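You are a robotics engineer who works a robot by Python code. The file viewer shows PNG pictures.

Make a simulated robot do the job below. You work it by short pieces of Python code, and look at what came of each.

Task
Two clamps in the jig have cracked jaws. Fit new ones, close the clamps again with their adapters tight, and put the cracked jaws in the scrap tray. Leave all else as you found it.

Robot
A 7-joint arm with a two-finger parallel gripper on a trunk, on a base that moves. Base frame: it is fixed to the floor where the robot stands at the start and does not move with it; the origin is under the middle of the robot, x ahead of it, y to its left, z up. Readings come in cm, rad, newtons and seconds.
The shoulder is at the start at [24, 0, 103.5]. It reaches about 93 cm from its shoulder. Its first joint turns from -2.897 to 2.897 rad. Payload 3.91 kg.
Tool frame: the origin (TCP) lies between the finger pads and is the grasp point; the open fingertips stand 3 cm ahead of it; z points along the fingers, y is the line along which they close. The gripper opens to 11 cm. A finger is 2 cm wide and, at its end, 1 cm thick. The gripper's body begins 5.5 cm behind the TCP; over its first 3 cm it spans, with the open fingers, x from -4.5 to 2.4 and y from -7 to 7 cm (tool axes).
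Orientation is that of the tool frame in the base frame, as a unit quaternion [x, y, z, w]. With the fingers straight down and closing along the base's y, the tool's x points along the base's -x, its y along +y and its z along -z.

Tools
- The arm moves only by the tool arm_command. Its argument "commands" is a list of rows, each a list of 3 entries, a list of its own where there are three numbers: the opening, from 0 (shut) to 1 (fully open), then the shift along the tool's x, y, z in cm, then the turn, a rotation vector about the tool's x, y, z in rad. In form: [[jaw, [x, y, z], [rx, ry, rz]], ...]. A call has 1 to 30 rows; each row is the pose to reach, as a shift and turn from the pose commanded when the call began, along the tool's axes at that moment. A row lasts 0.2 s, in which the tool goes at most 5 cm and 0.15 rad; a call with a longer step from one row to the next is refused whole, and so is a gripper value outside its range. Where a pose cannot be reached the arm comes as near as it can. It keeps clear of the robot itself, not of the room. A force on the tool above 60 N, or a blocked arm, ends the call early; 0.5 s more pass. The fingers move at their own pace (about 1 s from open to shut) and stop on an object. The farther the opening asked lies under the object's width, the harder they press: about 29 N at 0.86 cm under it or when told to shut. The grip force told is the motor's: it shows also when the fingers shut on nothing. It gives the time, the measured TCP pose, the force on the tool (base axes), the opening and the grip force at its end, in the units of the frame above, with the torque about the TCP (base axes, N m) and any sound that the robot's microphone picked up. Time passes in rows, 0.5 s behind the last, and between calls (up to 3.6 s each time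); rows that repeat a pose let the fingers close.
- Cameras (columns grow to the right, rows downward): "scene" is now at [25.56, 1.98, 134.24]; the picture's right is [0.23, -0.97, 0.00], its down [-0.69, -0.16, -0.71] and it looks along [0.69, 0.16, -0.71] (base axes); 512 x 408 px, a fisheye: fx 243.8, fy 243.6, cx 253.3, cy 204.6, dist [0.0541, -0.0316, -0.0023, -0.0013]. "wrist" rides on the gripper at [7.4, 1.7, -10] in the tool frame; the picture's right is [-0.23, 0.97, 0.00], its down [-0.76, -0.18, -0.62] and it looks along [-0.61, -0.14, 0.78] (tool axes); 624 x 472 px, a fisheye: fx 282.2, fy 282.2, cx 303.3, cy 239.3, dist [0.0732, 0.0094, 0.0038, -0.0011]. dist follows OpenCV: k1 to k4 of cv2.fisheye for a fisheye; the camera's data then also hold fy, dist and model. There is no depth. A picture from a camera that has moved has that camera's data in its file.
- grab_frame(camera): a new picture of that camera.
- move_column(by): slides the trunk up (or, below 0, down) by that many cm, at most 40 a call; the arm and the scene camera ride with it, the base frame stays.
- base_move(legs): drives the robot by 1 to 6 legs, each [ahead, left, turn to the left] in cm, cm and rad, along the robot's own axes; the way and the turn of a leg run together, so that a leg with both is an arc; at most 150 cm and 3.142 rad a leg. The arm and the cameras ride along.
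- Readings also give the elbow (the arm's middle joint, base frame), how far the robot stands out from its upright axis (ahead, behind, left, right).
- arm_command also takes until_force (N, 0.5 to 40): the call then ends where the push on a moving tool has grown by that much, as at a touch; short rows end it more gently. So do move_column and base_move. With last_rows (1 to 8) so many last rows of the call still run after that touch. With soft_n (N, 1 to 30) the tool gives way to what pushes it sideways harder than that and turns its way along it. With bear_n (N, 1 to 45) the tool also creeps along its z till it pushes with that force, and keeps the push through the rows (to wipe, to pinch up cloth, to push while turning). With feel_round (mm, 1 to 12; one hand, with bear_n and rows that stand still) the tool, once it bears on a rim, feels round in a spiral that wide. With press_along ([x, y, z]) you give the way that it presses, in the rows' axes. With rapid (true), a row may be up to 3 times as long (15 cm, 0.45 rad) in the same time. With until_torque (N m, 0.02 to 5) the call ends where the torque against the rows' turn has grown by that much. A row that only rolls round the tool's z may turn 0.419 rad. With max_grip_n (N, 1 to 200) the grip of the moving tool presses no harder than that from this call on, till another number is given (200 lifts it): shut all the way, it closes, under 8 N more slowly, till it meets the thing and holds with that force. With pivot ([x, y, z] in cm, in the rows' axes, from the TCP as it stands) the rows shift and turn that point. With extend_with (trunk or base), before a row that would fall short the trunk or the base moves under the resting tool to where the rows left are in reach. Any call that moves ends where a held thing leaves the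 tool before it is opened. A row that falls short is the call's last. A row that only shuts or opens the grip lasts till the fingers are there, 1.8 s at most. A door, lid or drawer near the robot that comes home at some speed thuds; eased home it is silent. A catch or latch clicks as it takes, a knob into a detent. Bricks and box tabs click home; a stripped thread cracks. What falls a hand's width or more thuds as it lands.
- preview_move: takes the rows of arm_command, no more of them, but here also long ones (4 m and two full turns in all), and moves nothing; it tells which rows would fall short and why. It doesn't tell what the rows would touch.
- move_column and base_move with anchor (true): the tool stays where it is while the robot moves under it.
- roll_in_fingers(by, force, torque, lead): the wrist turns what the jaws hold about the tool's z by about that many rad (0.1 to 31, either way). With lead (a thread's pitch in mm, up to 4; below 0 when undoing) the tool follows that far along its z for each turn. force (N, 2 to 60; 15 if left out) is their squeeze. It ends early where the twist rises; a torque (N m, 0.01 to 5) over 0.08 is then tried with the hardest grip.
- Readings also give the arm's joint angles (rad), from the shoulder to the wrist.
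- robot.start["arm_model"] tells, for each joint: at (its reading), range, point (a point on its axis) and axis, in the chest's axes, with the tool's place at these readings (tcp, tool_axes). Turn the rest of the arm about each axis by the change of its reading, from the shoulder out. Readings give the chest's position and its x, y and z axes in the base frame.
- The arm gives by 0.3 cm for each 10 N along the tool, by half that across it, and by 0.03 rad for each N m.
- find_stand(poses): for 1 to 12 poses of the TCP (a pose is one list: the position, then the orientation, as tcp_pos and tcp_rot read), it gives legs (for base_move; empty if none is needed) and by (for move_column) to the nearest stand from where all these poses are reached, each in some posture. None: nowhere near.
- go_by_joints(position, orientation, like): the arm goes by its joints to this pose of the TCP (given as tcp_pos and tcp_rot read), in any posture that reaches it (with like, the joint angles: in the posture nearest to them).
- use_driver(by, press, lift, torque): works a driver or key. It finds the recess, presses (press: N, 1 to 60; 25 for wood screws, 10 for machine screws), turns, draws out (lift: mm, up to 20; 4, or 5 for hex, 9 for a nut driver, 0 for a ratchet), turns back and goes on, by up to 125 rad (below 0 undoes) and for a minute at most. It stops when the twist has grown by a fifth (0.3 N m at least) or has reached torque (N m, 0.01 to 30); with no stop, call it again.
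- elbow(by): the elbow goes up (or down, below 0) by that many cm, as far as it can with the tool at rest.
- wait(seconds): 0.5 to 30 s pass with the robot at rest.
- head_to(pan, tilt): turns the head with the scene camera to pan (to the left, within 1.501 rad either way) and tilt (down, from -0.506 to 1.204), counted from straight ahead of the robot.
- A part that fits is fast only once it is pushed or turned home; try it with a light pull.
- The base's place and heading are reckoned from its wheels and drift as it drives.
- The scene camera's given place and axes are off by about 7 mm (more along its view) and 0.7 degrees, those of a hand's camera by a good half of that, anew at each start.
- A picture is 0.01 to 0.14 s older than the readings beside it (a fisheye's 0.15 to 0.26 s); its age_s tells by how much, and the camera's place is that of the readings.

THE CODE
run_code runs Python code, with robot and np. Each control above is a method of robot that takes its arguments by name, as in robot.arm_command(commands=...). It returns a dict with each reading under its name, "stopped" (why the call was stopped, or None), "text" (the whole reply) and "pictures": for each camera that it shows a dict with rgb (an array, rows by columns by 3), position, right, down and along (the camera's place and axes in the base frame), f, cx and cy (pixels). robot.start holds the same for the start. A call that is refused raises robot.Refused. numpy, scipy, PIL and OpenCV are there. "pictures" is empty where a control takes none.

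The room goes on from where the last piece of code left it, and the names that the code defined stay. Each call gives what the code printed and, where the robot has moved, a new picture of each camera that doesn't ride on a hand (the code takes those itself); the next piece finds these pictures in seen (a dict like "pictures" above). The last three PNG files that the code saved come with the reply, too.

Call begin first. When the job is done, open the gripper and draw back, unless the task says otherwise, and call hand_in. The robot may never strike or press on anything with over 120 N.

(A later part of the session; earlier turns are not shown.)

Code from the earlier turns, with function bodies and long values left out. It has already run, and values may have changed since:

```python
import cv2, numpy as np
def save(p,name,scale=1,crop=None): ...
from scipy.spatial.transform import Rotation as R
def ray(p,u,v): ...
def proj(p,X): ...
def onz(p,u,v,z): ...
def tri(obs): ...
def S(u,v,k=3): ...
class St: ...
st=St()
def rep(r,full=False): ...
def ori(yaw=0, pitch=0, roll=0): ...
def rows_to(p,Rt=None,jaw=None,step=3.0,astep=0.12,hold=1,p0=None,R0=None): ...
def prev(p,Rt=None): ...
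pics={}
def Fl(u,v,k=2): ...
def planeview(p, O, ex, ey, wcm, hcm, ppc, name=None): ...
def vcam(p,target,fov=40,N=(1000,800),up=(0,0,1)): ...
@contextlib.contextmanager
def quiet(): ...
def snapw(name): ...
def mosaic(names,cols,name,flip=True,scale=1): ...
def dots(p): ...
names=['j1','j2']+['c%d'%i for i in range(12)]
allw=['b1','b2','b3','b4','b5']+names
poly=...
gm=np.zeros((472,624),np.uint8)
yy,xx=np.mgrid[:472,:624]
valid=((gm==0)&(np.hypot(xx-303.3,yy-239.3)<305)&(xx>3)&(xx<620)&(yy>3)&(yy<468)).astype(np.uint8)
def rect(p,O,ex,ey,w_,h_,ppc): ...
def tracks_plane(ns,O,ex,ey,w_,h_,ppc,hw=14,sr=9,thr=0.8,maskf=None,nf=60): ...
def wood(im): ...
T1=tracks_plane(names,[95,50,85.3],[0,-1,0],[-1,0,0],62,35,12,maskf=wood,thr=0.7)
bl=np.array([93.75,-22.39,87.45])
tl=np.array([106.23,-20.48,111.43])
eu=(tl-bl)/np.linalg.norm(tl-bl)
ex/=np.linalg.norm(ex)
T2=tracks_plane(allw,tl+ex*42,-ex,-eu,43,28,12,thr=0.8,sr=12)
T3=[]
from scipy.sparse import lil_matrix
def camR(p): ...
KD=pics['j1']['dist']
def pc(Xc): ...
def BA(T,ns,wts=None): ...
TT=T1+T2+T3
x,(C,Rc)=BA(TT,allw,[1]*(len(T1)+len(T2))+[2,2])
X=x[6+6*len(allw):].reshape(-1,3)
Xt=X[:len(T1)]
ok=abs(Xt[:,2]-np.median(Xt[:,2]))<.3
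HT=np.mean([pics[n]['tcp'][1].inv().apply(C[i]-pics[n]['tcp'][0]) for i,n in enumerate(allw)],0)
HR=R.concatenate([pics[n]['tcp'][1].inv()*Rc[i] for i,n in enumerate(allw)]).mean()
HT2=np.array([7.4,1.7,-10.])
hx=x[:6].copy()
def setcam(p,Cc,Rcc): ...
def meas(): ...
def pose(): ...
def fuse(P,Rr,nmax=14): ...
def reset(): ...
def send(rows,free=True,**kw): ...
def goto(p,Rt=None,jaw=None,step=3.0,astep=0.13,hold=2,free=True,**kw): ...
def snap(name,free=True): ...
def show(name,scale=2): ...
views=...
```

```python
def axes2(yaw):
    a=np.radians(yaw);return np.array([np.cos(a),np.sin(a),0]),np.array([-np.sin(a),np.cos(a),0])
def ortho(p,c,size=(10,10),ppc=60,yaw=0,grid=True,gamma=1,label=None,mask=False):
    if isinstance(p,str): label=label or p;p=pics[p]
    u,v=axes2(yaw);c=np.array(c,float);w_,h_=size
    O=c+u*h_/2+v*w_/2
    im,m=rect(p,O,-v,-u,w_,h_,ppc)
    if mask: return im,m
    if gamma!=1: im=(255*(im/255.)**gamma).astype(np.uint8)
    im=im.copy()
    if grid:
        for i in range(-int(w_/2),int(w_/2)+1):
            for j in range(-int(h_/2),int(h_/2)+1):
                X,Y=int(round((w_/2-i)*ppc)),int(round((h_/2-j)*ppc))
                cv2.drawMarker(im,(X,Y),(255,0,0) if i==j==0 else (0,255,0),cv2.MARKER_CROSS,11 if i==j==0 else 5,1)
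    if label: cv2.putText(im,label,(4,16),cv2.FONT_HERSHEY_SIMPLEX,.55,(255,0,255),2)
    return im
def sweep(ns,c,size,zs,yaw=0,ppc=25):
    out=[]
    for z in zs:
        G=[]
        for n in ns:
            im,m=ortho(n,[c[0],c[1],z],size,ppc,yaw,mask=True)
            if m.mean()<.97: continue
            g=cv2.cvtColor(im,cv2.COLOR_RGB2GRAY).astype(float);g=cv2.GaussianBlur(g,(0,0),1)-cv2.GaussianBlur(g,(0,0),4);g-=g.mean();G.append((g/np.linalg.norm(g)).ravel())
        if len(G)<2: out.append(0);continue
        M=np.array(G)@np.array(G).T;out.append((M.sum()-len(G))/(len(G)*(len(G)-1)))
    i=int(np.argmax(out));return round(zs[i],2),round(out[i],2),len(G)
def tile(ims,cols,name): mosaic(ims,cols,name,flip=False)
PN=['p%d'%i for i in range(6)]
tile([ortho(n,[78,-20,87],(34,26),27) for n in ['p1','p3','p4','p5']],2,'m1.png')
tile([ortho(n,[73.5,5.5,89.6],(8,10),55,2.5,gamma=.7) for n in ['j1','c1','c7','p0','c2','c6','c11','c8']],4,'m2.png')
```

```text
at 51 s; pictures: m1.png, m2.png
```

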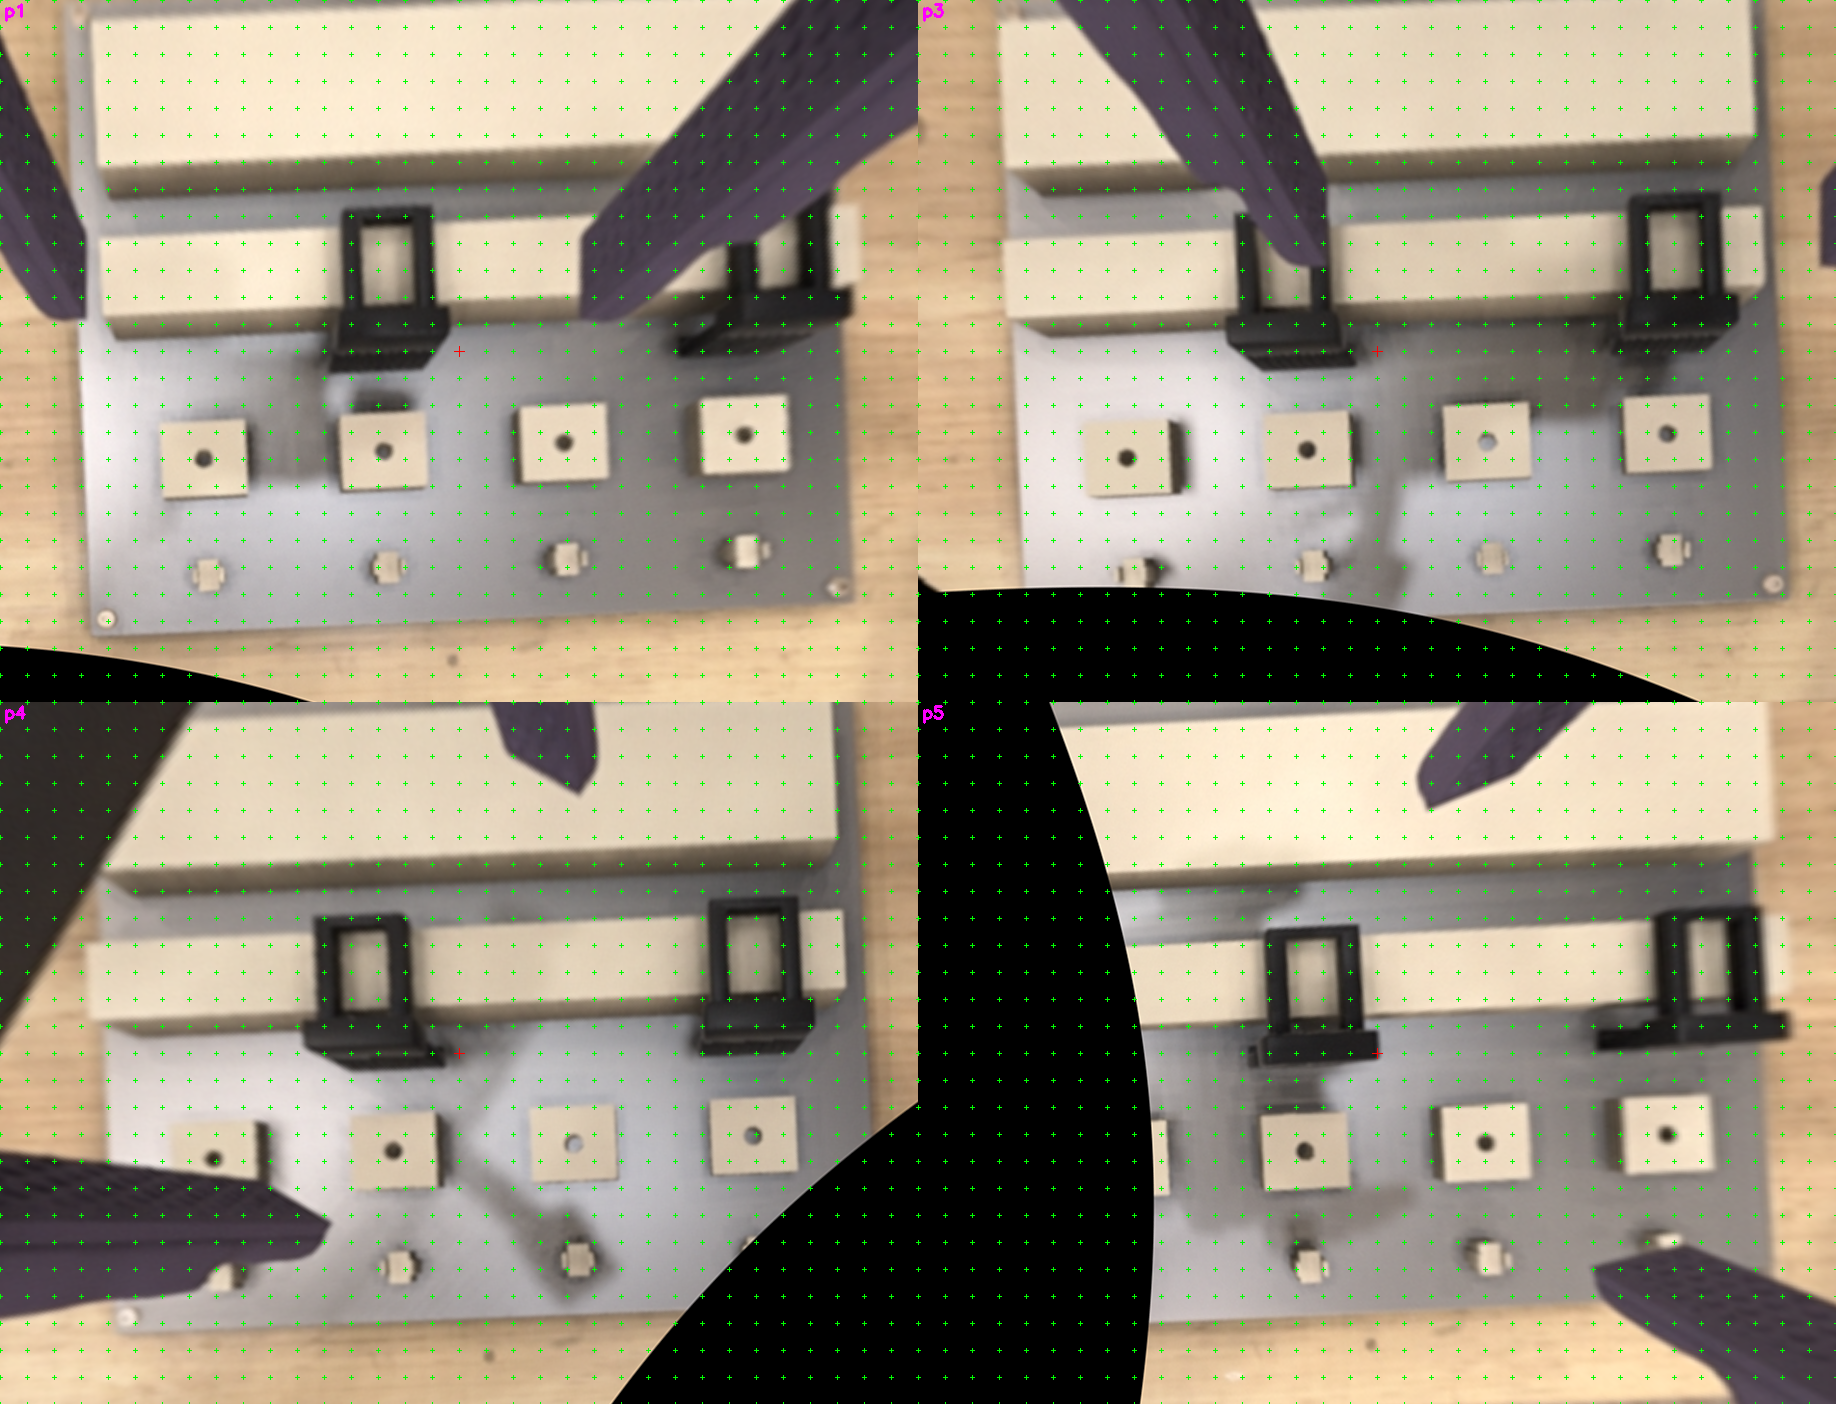

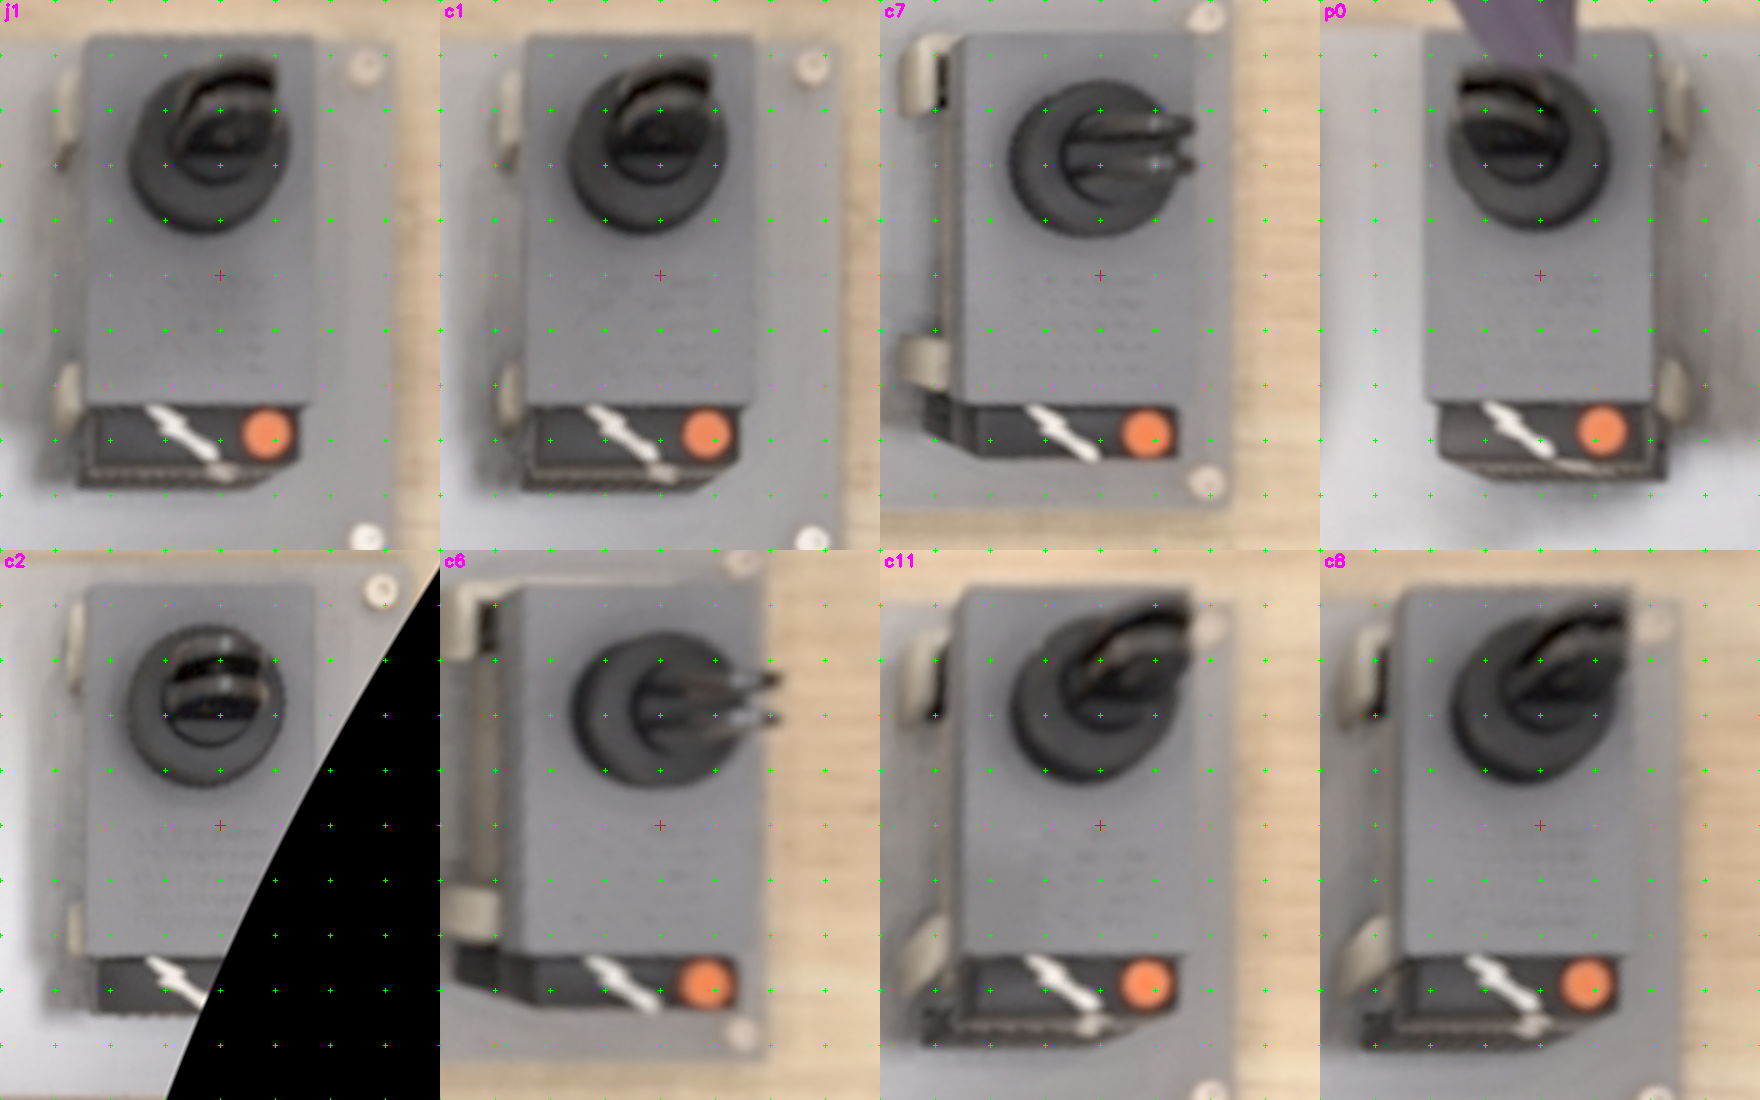

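```python
with quiet():
    goto([78,-18,100],ori(0,10)); goto([78,-16,100],ori(60,20))
    goto([80,-18.5,95.5],ori(92.5,38),hold=3); snap('q0')
    goto([76,-6,99],ori(92.5,38))
    goto([74,4,95],ori(92.5,40),hold=3); snap('q1')
    goto([74,4,100],ori(70,25))
    goto([70,5,99],ori(20,30))
    goto([69.5,4.5,95],ori(2.5,40),hold=3); snap('q2')
    goto([69.5,5,100],ori(2.5,20))
print(st.r['stopped'],pose()[0],st.n)
tile([vcam(pics['q1'],[74.2,5.9,88.5],50,(900,700))['rgb'],vcam(pics['q2'],[72,5.9,88.5],50,(900,700))['rgb'],vcam(pics['q0'],[80.7,-17.2,88],50,(900,700))['rgb'],vcam(pics['q0'],[72,-17.2,87],50,(900,700))['rgb']],2,'m1.png')
```

```text
None [ 69.506   5.004 100.003] 14
at 67 s; pictures: scene, m1.png
```

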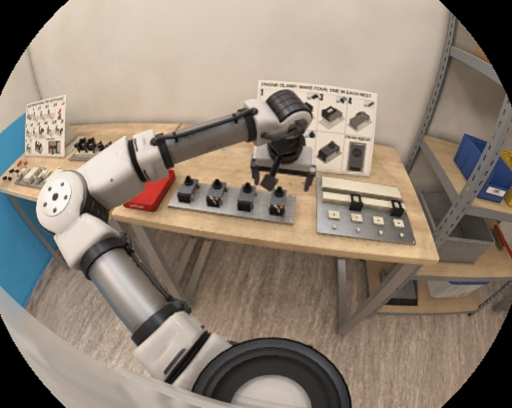

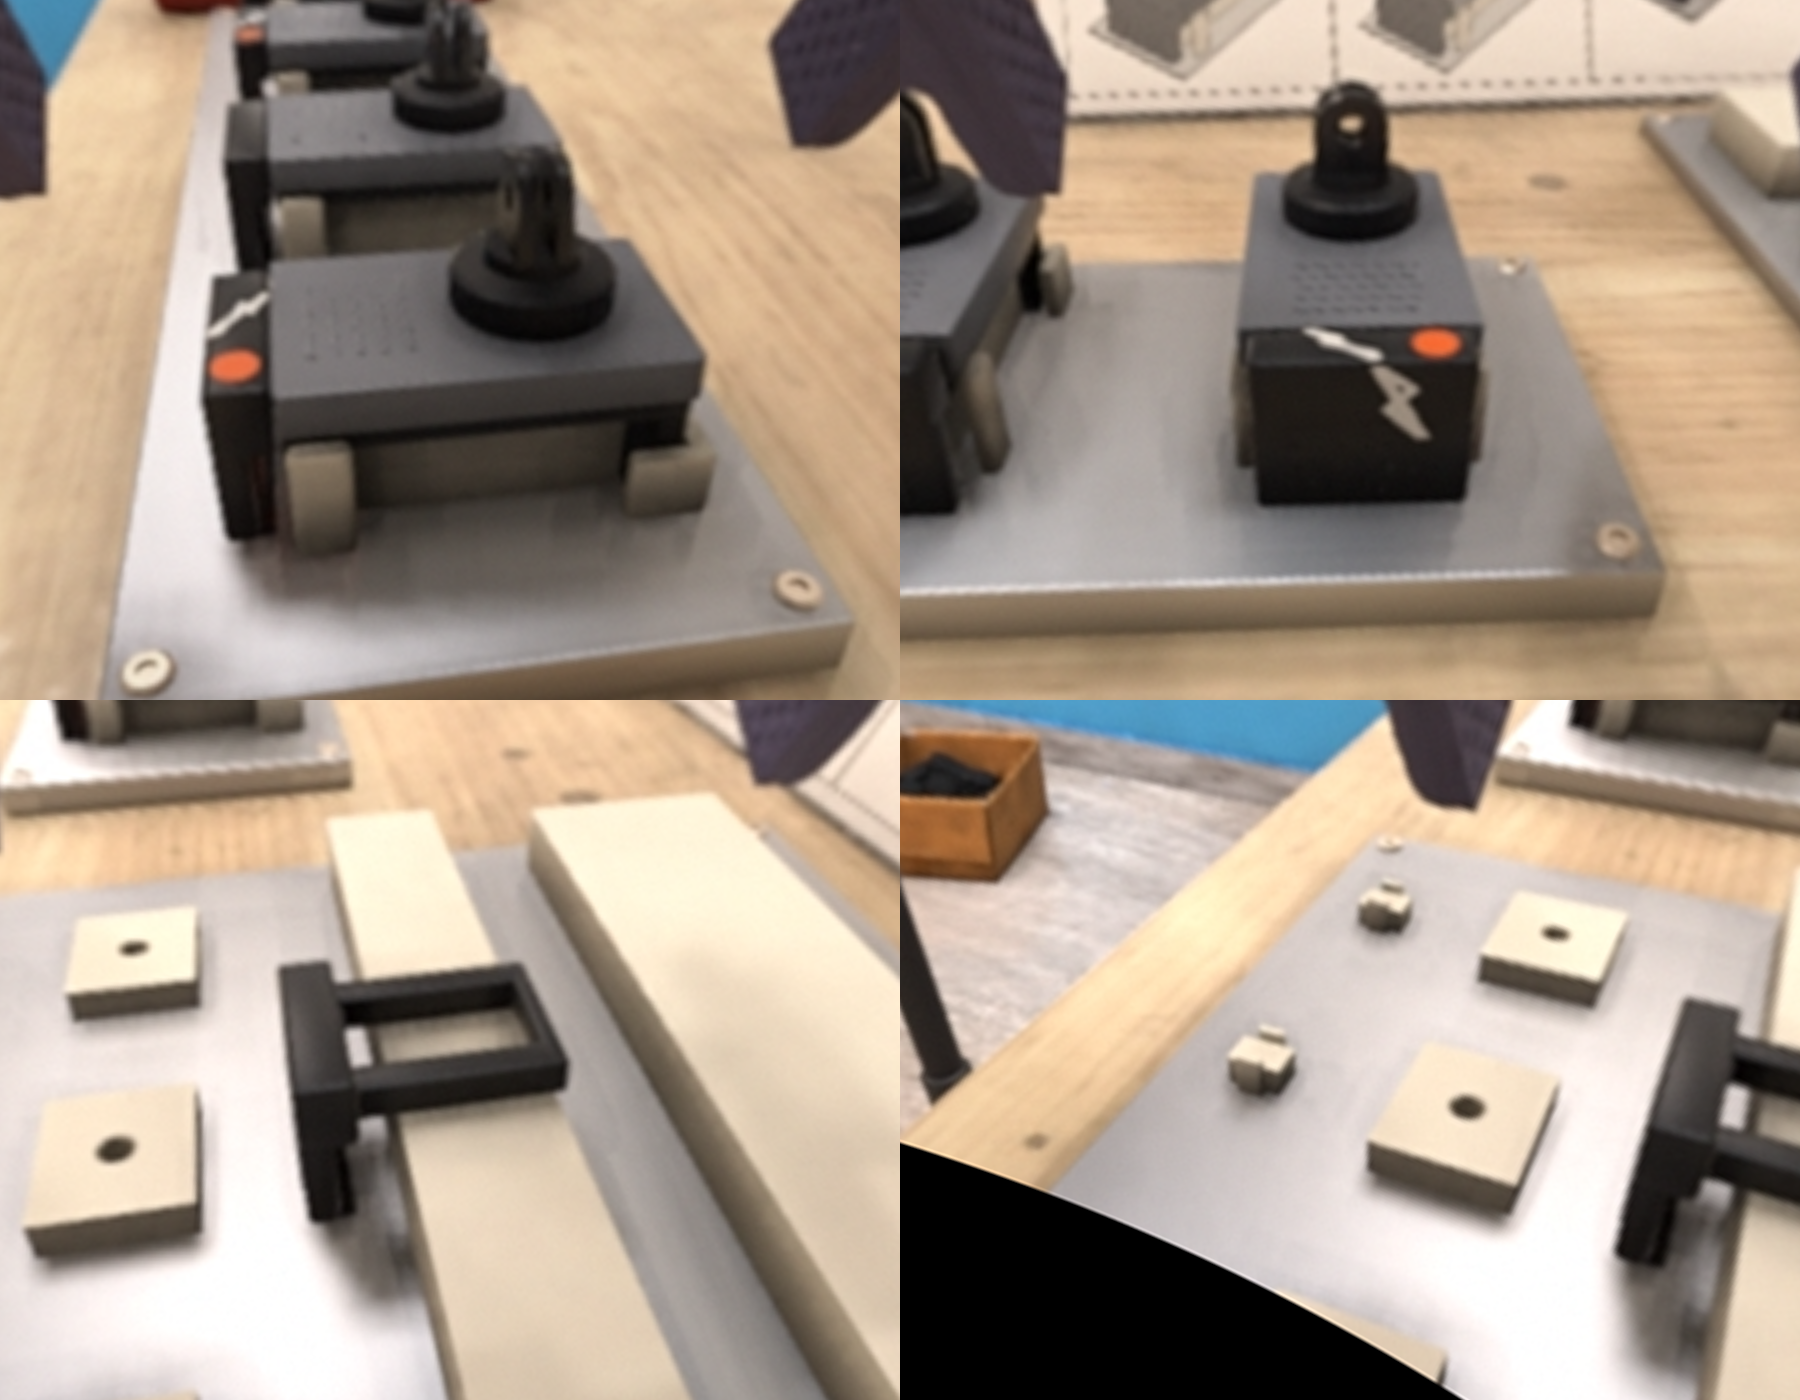

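```python
QN=['q0','q1','q2']
alln=names+PN+QN
T1=tracks_plane(alln,[95,50,85.27],[0,-1,0],[-1,0,0],92,35,12,maskf=wood,thr=0.72,sr=5)
def blob(n,X,rad=0.7,dark=True,ppc=40):
    im,m=ortho(n,X,(2*rad,2*rad),ppc,0,mask=True)
    if m.mean()<1: return None
    g=cv2.cvtColor(im,cv2.COLOR_RGB2GRAY).astype(float);bg=np.median(np.r_[g[0],g[-1],g[:,0],g[:,-1]])
    d=bg-g
    if d.max()<70: return None
    mm=(d>0.45*d.max()).astype(np.uint8)
    pts=cv2.convexHull(np.argwhere(mm)[:,::-1].astype(np.int32));M=cv2.moments(pts)
    if M['m00']<300 or M['m00']>800: return None
    cx,cy=M['m10']/M['m00'],M['m01']/M['m00']
    return np.array([X[0]+rad-cy/ppc,X[1]+rad-cx/ppc,X[2]]),2*np.sqrt(M['m00']/np.pi)/ppc
T4=[]
for X in [(74.05,-10.6,86.8),(74.3,-17.3,86.8),(74.62,-24,86.8),(74.9,-30.6,86.8)]:
    d={}
    for n in alln:
        b=blob(n,X)
        if b: d[n]=proj(pics[n],b[0])[0]; dia=b[1]
    print(X,list(d),dia);T4.append((np.array(X),d))
T3=[]
for X in [(69.88,22.39,89.6),(70.65,4.53,89.6)]:
    d={}
    for n in alln:
        for c,a in dots(pics[n]):
            if np.linalg.norm(onz(pics[n],*c,89.6)-X)<.5 and a>40 and valid[int(c[1]),int(c[0])]: d[n]=c
    T3.append((np.array(X),d))
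T2=tracks_plane(allw+PN+QN,tl+ex*42,-ex,-eu,43,28,12,thr=0.8,sr=12)
ns=allw+PN+QN
bak={n:(pics[n]['position'].copy(),camR(pics[n])) for n in ns}
for n in ns: setcam(pics[n],*pics[n]['orig'])
x,(C,Rc)=BA(T1+T2+T4+T3,ns,[1]*(len(T1)+len(T2))+[1.5]*6)
X=x[6+6*len(ns):].reshape(-1,3);print(X[-6:]);print(np.median(X[:len(T1),2]))
for i,n in enumerate(ns):
    setcam(pics[n],C[i],Rc[i]);print(n,(C[i]-bak[n][0]).round(2),np.degrees((Rc[i]*bak[n][1].inv()).as_rotvec()).round(2))
```

```text
(74.05, -10.6, 86.8) ['j1', 'j2', 'c0', 'c7', 'c8', 'c9', 'c11', 'p0', 'p1', 'p2', 'p3', 'q0', 'q2'] 0.5967488459713314
(74.3, -17.3, 86.8) ['j1', 'j2', 'c0', 'c7', 'c8', 'c9', 'c11', 'p0', 'p1', 'p2', 'p3', 'p4', 'p5', 'q0', 'q2'] 0.6257165172872317
(74.62, -24, 86.8) ['j1', 'c0', 'c8', 'c9', 'c11', 'p0', 'p1', 'p2', 'p3', 'p4', 'p5', 'q2'] 0.6228484356458599
(74.9, -30.6, 86.8) ['j1', 'c0', 'c9', 'c11', 'p0', 'p1', 'p2', 'p3', 'p4', 'p5'] 0.578810120167607
it 32 median px 0.12653421061268494
h [ 0.184 -0.062 -0.011  0.258  0.196 -0.009] sd [0.018 0.029 0.024 0.051 0.057 0.053]
[[ 74.033 -10.523  86.629]
 [ 74.344 -17.325  86.623]
 [ 74.664 -24.103  86.644]
 [ 74.971 -30.91   86.623]
 [ 69.845  22.419  89.387]
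 [ 70.682   4.435  89.394]]
85.04852099883183
b1 [ 0.01 -0.02 -0.06] [-0.14 -0.02  0.05]
b2 [ 0.09  0.01 -0.06] [-0.13 -0.05  0.04]
b3 [ 0.02 -0.08 -0.01] [-0.12 -0.04 -0.01]
b4 [ 0.06 -0.07 -0.07] [-0.16 -0.03  0.01]
b5 [ 0.06  0.   -0.11] [-0.13 -0.    0.11]
j1 [-0.02 -0.04 -0.05] [-0.04 -0.    0.15]
j2 [-0.08  0.05 -0.09] [-0.01 -0.05  0.14]
c0 [-0.05 -0.   -0.06] [-0.04 -0.02  0.13]
c1 [-0.02 -0.04 -0.03] [-0.06  0.02  0.15]
c2 [-0.   -0.06 -0.06] [-0.03 -0.02  0.18]
c3 [-0.03 -0.03 -0.08] [-0.02 -0.03  0.12]
c4 [-0.02 -0.06 -0.01] [-0.04  0.01  0.16]
c5 [-0.04  0.01 -0.06] [-0.04 -0.02  0.15]
c6 [-0.01  0.02 -0.07] [-0.   -0.04  0.17]
c7 [ 0.01 -0.02 -0.08] [-0.   -0.04  0.16]
c8 [-0.05  0.   -0.05] [-0.05  0.    0.13]
c9 [-0.06 -0.02 -0.05] [-0.   -0.05  0.16]
c10 [-0.06 -0.01 -0.05] [-0.04 -0.01  0.15]
c11 [-0.05 -0.02 -0.07] [-0.03 -0.03  0.14]
p0 [-0.01  0.12 -0.09] [0.07 0.1  0.16]
p1 [-0.08 -0.05  0.02] [0.04 0.01 0.1 ]
p2 [-0.08  0.06  0.05] [-0.04  0.12  0.07]
p3 [-0.05 -0.04  0.01] [-0.01  0.03  0.08]
p4 [-0.15  0.03 -0.01] [ 0.02 -0.23  0.16]
p5 [ 0.01  0.05 -0.03] [ 0.17 -0.03 -0.05]
q0 [-0.19  0.05 -0.09] [0.19 0.02 0.13]
q1 [ 0.01  0.11 -0.07] [-0.23 -0.2   0.14]
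q2 [-0.02 -0.08 -0.08] [-0.28  0.05  0.3 ]
at 67 s; pictures: none, as the robot has not moved
```

```python
hx=x[:6].copy()
mm=lambda n: pics[n].get('meas',pics[n]['tcp'])
HTa=np.array([mm(n)[1].inv().apply(C[i]-mm(n)[0]) for i,n in enumerate(ns)])
HRa=R.concatenate([mm(n)[1].inv()*Rc[i] for i,n in enumerate(ns)])
print(HT,HTa.mean(0),HTa.std(0)); print(np.degrees(HRa.mean().as_rotvec()))
Rn=R.from_matrix(np.array([[-0.23,0.97,0],[-0.76,-0.18,-0.62],[-0.61,-0.14,0.78]]).T)
print('nominal+h',HT2+Rn.apply(hx[:3]))
HT=(HTa.mean(0)+HT2+Rn.apply(hx[:3]))/2; HR=HRa.mean()
YAW=2.65;U,V=axes2(YAW);Z=np.array([0,0,1.])
HOLES=X[-6:-2].copy();DOT=X[-2:].copy()
def vview(n,c,ex,size=(10,8),ppc=70,gamma=.6):
    p=pics[n];w_,h_=size;O=np.array(c)-ex*w_/2+Z*h_/2
    im,m=rect(p,O,ex,-Z,w_,h_,ppc);im=(255*(im/255.)**gamma).astype(np.uint8).copy()
    for i in range(-int(w_/2),int(w_/2)+1):
        for j in range(-int(h_/2),int(h_/2)+1):
            cv2.drawMarker(im,(int((w_/2+i)*ppc),int((h_/2-j)*ppc)),(255,0,0) if i==j==0 else (0,255,0),cv2.MARKER_CROSS,11 if i==j==0 else 5,1)
    return im
N4=DOT[1]+V*1.2+U*3.9; N2=DOT[0]+V*1.2+U*3.9; N4[2]=N2[2]=0
print(N4,N2)
tile([ortho(n,N4+Z*89.45,(7,10),65,YAW,gamma=.7) for n in ['j1','c7','c2','q1']]+[ortho(n,N2+Z*89.45,(7,10),65,YAW,gamma=.7) for n in ['j2','c3','c11','c10']],4,'m1.png')
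tile([vview('q1',N4-V*2.1+Z*89,U),vview('q1',N4+Z*89,U),vview('q2',N4-U*4.35+Z*89,-V),vview('q2',N4+U*1.1+Z*89,-V)],2,'m2.png')
```

```text
[  7.327   1.962 -10.14 ] [  7.358   1.964 -10.081] [0.104 0.088 0.091]
[-27.403 -34.345  98.772]
nominal+h [ 7.412  1.892 -9.971]
[74.523  5.814  0.   ] [73.685 23.798  0.   ]
at 67 s; pictures: m1.png, m2.png
```

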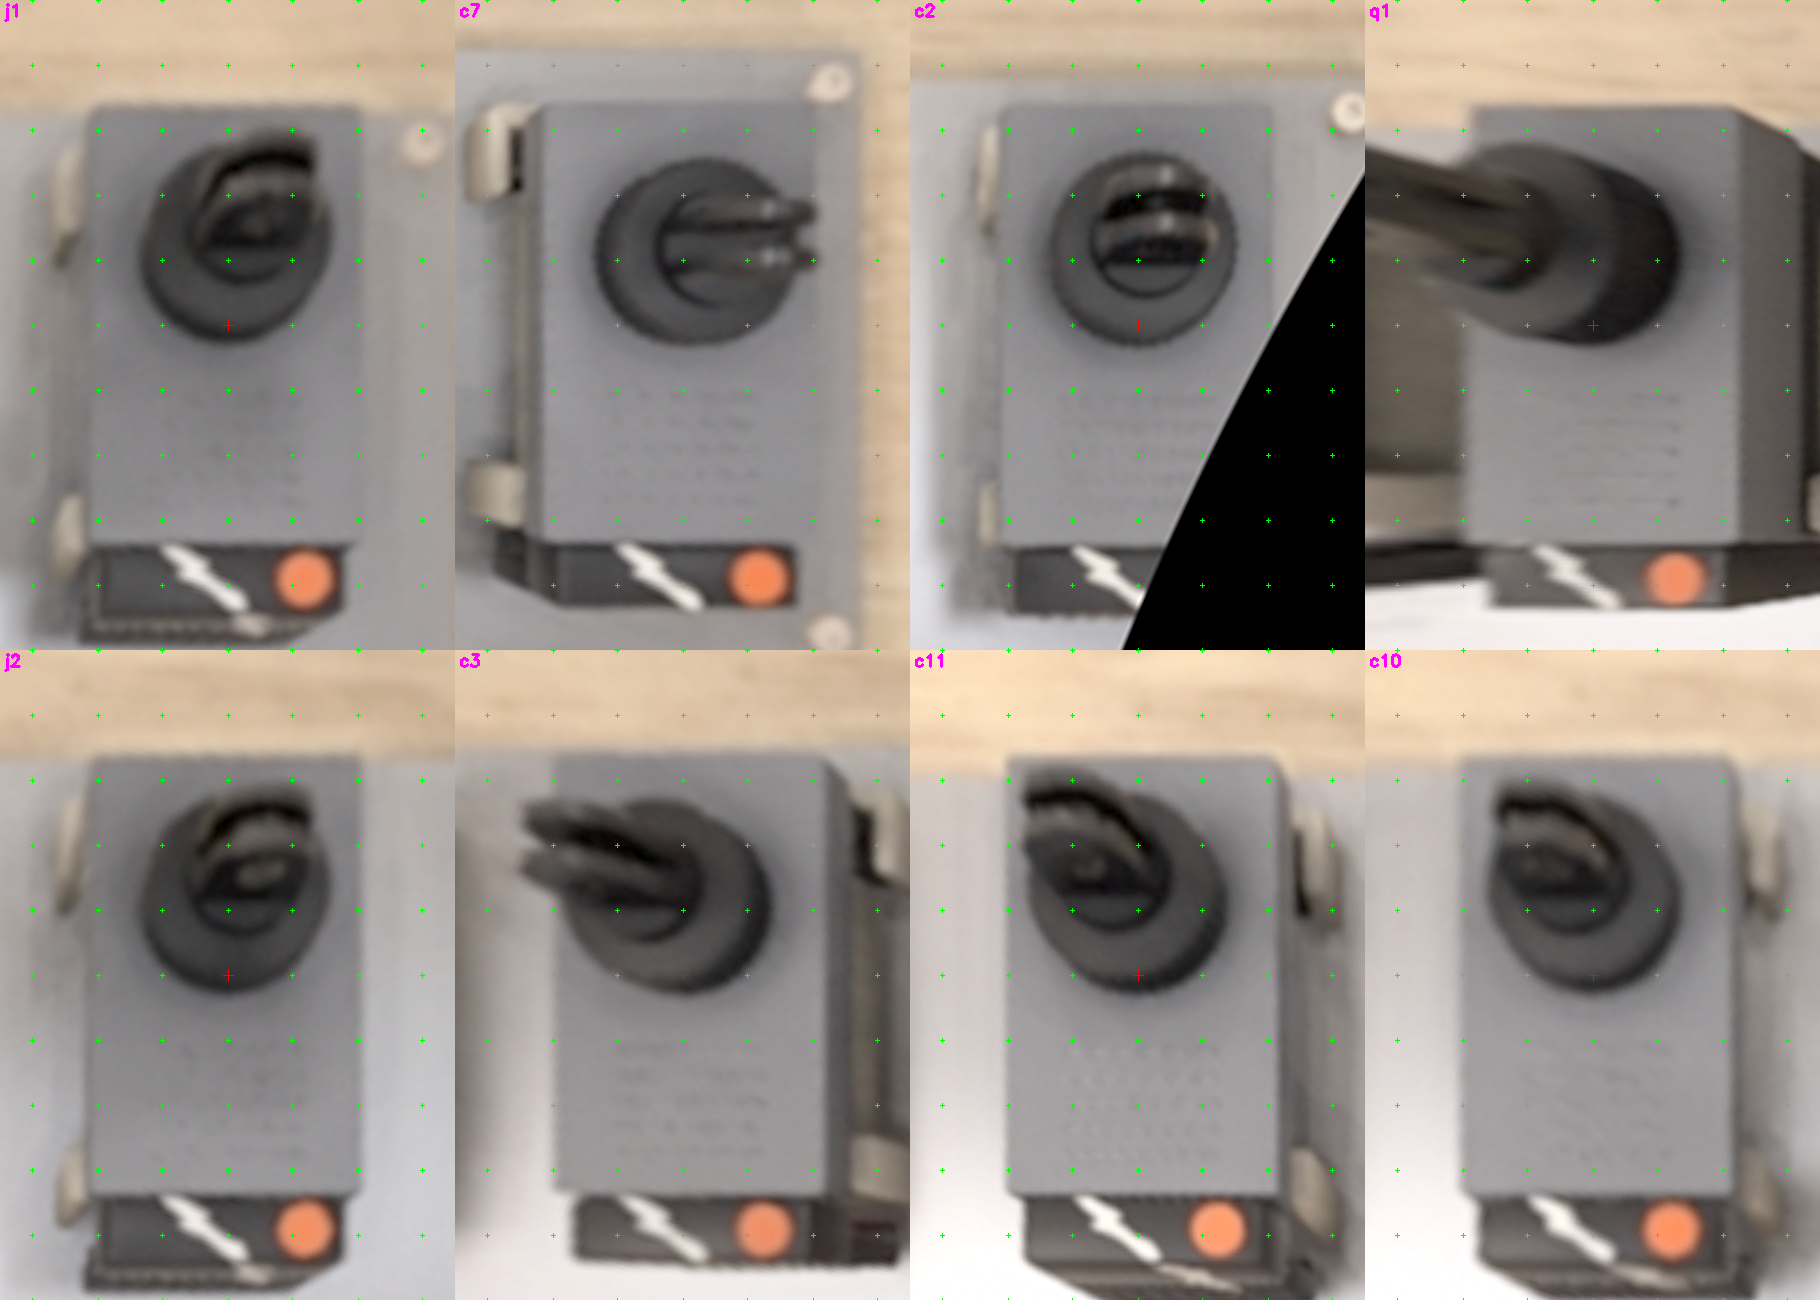

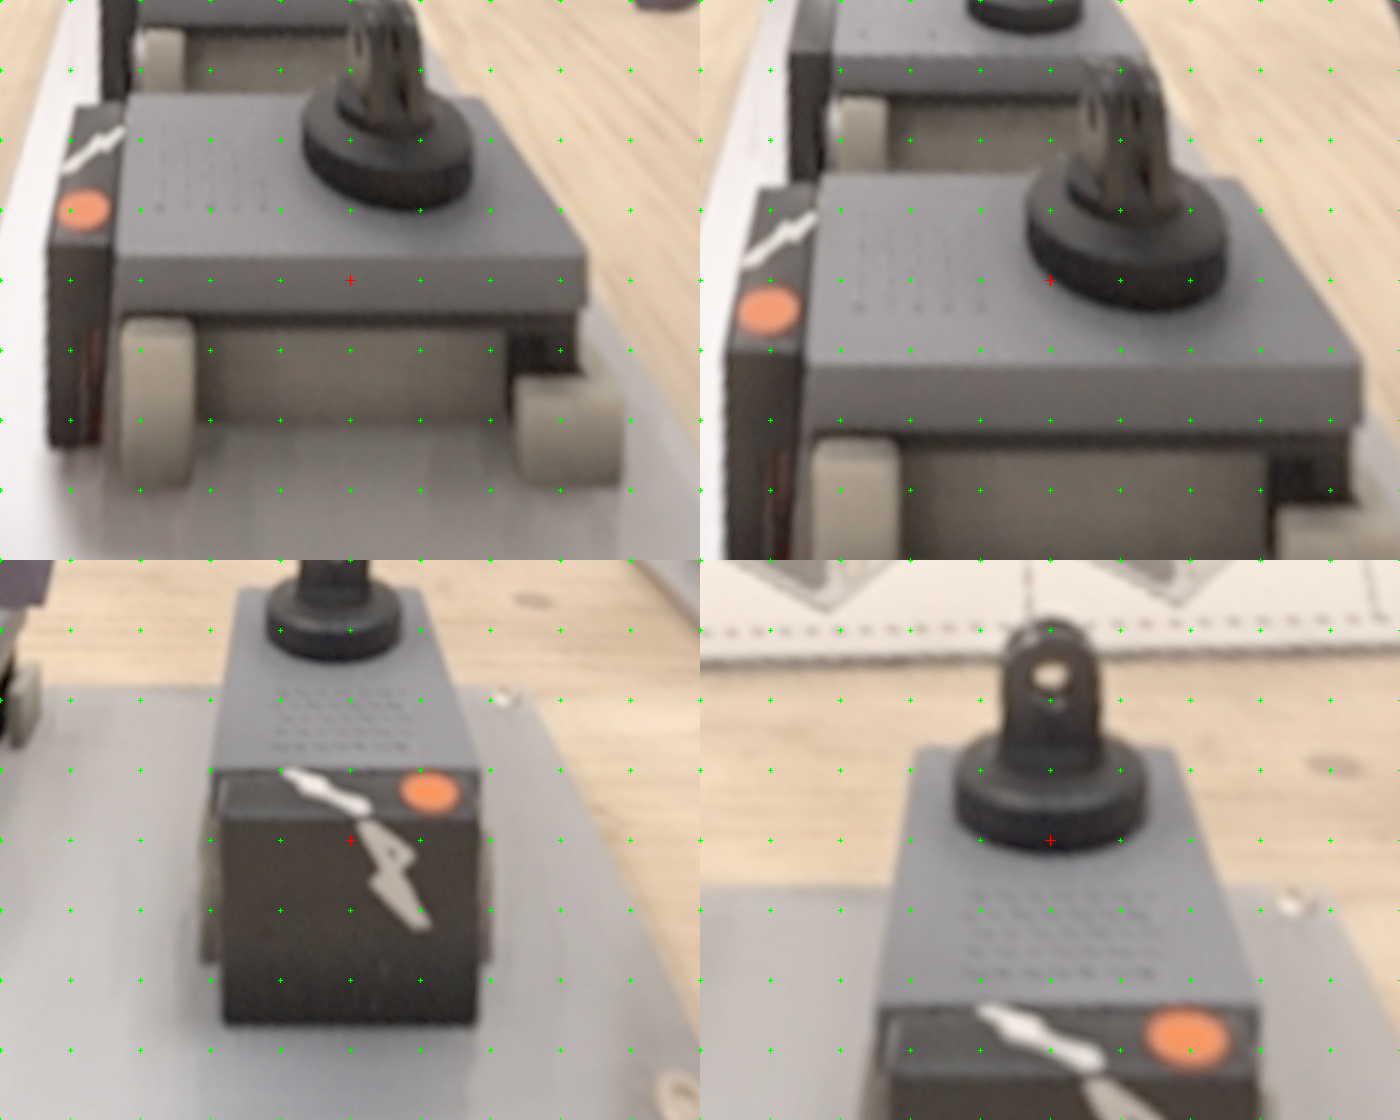

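```python
W=10.98
with quiet():
    goto([84,20,101],ori(YAW,0))
    for i,j in enumerate([1,0.38,0.12,0]):
        goto([84,20,101],ori(YAW,0),jaw=j,hold=6,max_grip_n=15); p=snap('f%d'%i); p['w']=st.r['grip_width']
def toolcam(p):
    q=dict(p);M=HR.as_matrix();q['position']=HT.copy();q['right'],q['down'],q['along']=M[:,0],M[:,1],M[:,2];return q
ims=[]
for i in range(4):
    p=pics['f%d'%i];q=toolcam(p);w_=p['w'];print(w_)
    im=cv2.resize(np.asarray(p['rgb']).astype(np.uint8),None,fx=4,fy=4,interpolation=cv2.INTER_CUBIC)
    im=(255*(im/255.)**.7).astype(np.uint8)
    for sg in (1,-1):
        pts=np.array([[1,sg*w_/2,0],[1,sg*w_/2,3],[-1,sg*w_/2,3],[-1,sg*w_/2,0]]);uv=(proj(q,pts)+.5)*4-.5
        cv2.polylines(im,[uv.round().astype(np.int32)],False,(0,255,0),1)
    ims.append(im[480:1160,700:1800][::-1,::-1] if i else im[480:1160,600:1700][::-1,::-1])
tile(ims,2,'m1.png')
```

```text
10.98
4.22
1.37
0.0
at 79 s; pictures: scene
```

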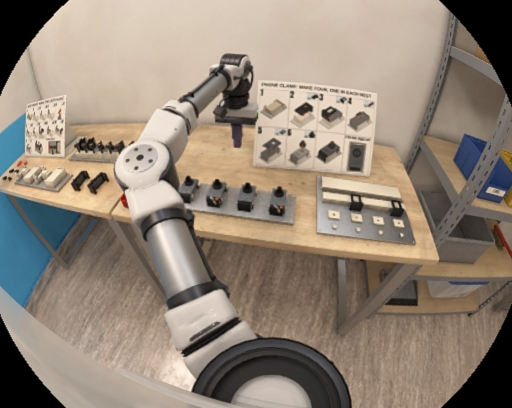

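View /workdir/runs/start0/m1.png

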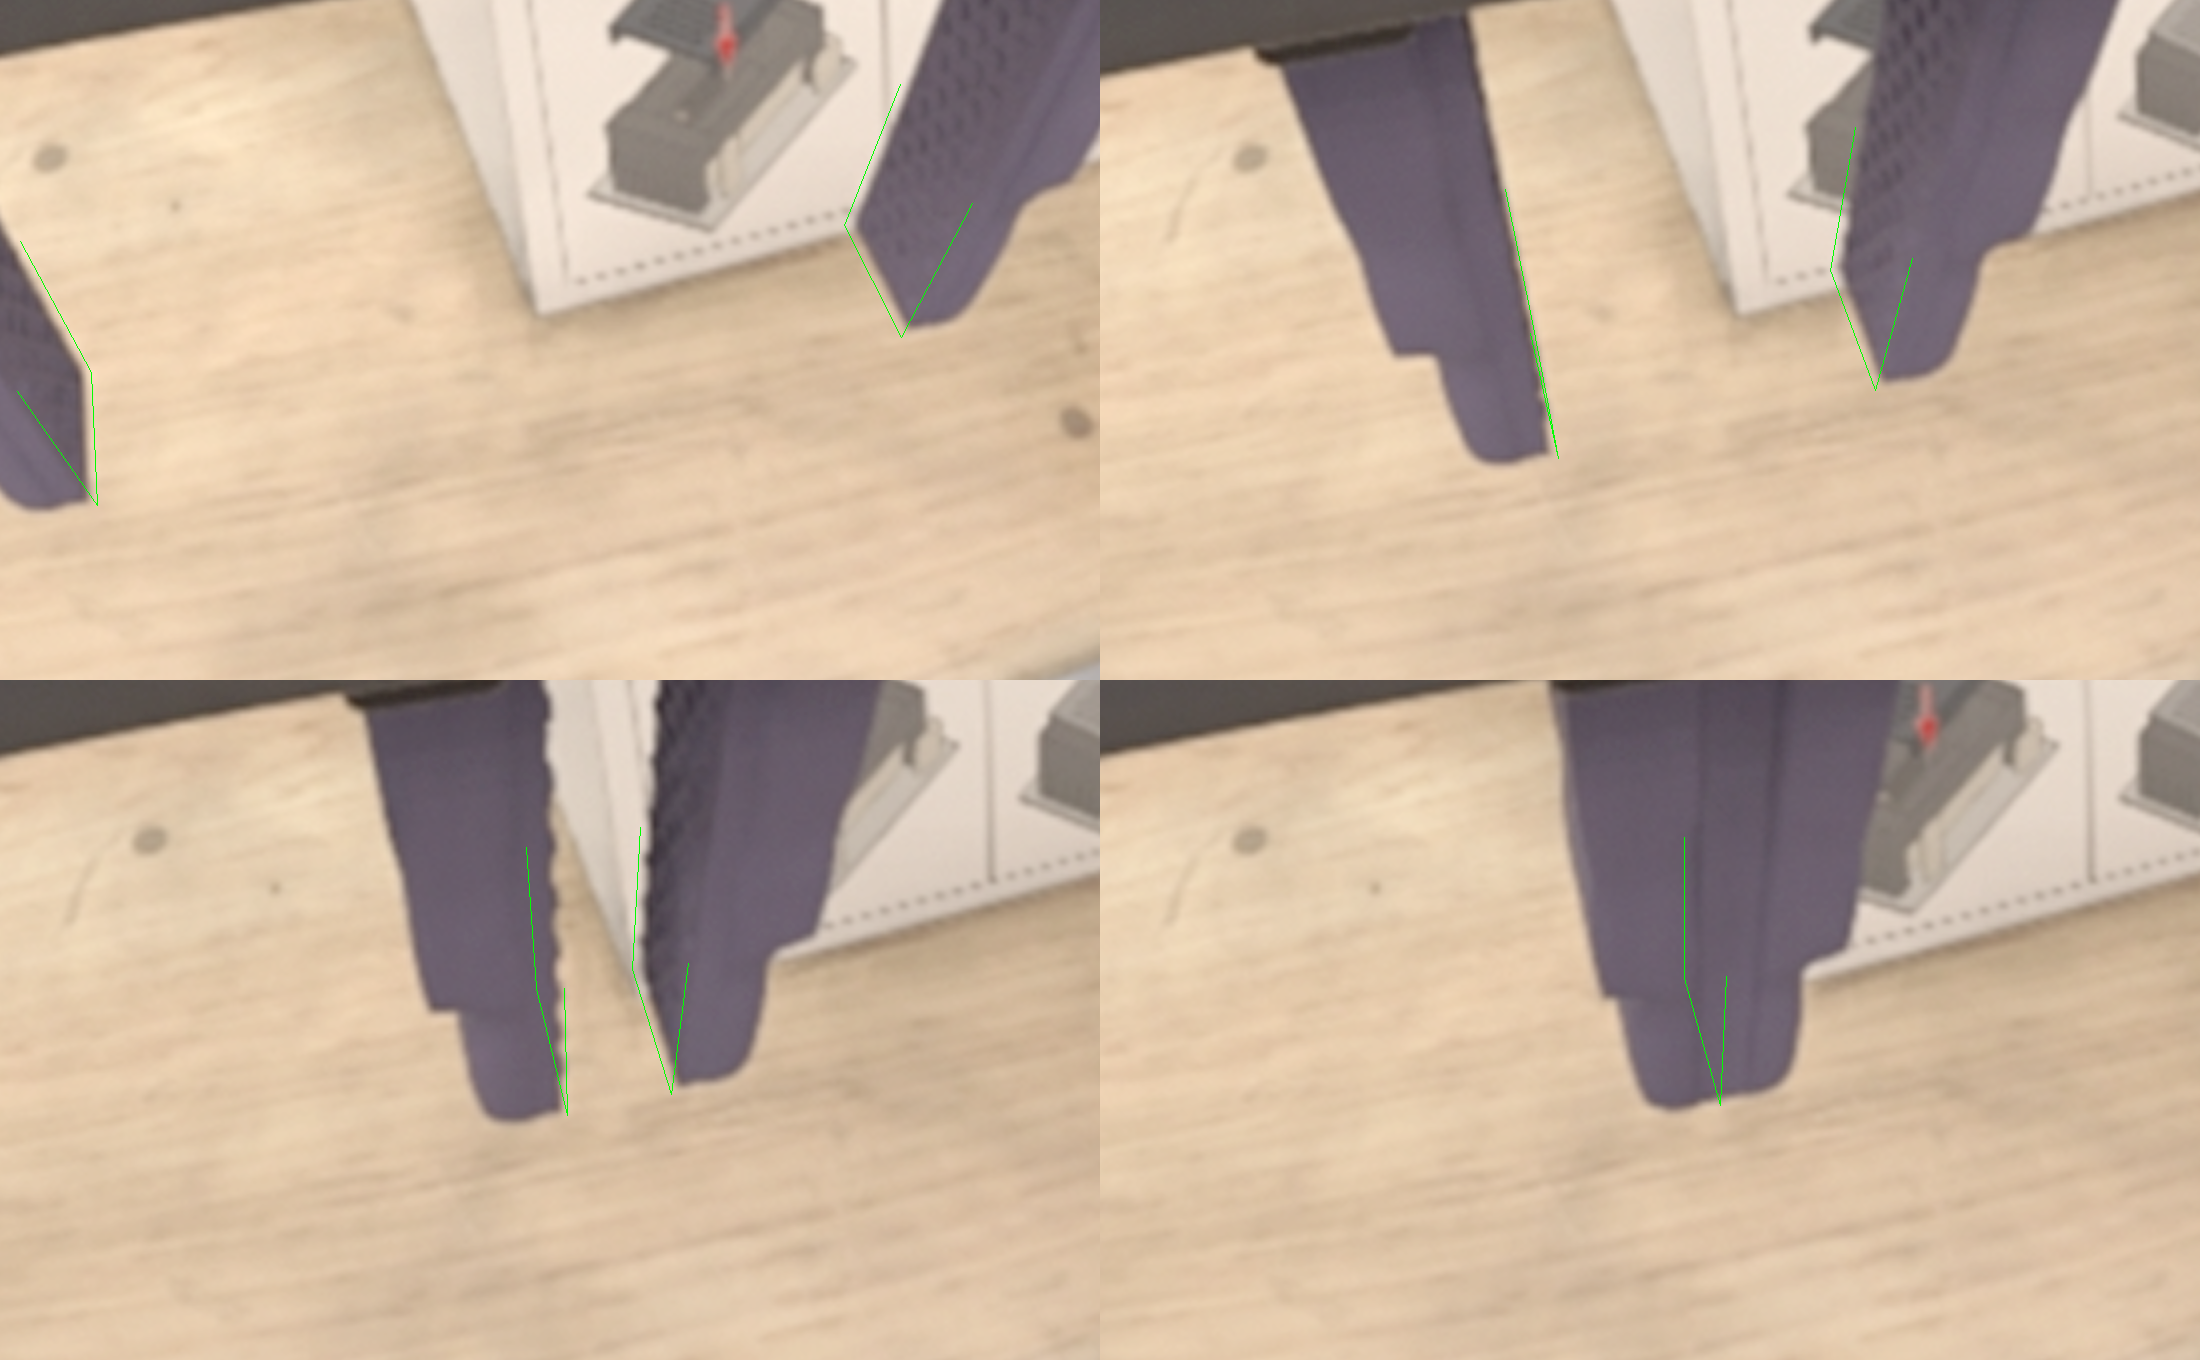

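```python
R0=ori(YAW,0)
def NP(N,u,v,z): return np.array([N[0],N[1],0])+U*u+V*v+Z*z
goto(NP(N4,-2.1,0,98),R0)
goto(NP(N4,-2.1,0,92.9),R0,hold=3)
r=goto(NP(N4,-2.1,0,92.1),R0,step=0.06,hold=2,until_force=2.0,free=False)
r=rep(robot.wait(seconds=1))
snap('t0',free=False);show('t0')
```

```text
t 81.4 p [72.35  5.47 98.13] rot(deg vs down) [ 0.2 -0.1  2.6] F [-0.4, 0.2, 0.1] T [0.01, 0.0, 0.0] w 0.0 gf 22.6 stop None
    ['mean force: [-0.13, -0.88, -0.39]', "joints allow a turn about the tool's z of: [3.84, -2.269]"]
    meas-cmd [-0.07 -0.25  0.13] [ 0.2 -0.1 -0. ]
t 82.4 p [72.28  5.68 92.82] rot(deg vs down) [ 0.1 -0.1  2.5] F [0.0, 0.2, 0.2] T [-0.01, 0.02, 0.03] w 0.0 gf 22.6 stop None
    ['mean force: [-0.12, 0.18, -0.27]', "joints allow a turn about the tool's z of: [3.84, -2.269]"]
    meas-cmd [-0.14 -0.04 -0.08] [ 0.1 -0.1 -0.1]
t 85.2 p [72.31  5.59 92.39] rot(deg vs down) [ 0.1 -0.1  2.5] F [0.2, 0.0, 0.6] T [-0.04, -0.02, -0.02] w 0.0 gf 22.8 stop stopped in row 11: the force on the tool changed by as much as was asked; the commanded pose now lies on the row's line, as far along as the tool got
    ["joints allow a turn about the tool's z of: [3.84, -2.269]", 'heard: pop', "stopped in row 11: the force on the tool changed by as much as was asked; the commanded pose now lies on the row's line, as far along as the tool got"]
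    meas-cmd [-0.11 -0.13  0.29] [ 0.1 -0.1 -0.1]
    (reset)
t 86.2 p [72.31  5.58 92.39] rot(deg vs down) [ 0.1 -0.1  2.5] F [-1.0, -0.6, -0.3] T [-0.02, -0.02, 0.02] w 0.0 gf 22.4 stop None
    ['mean force: [-0.12, 0.1, 0.18]']
at 86 s; pictures: scene, t0.png
```

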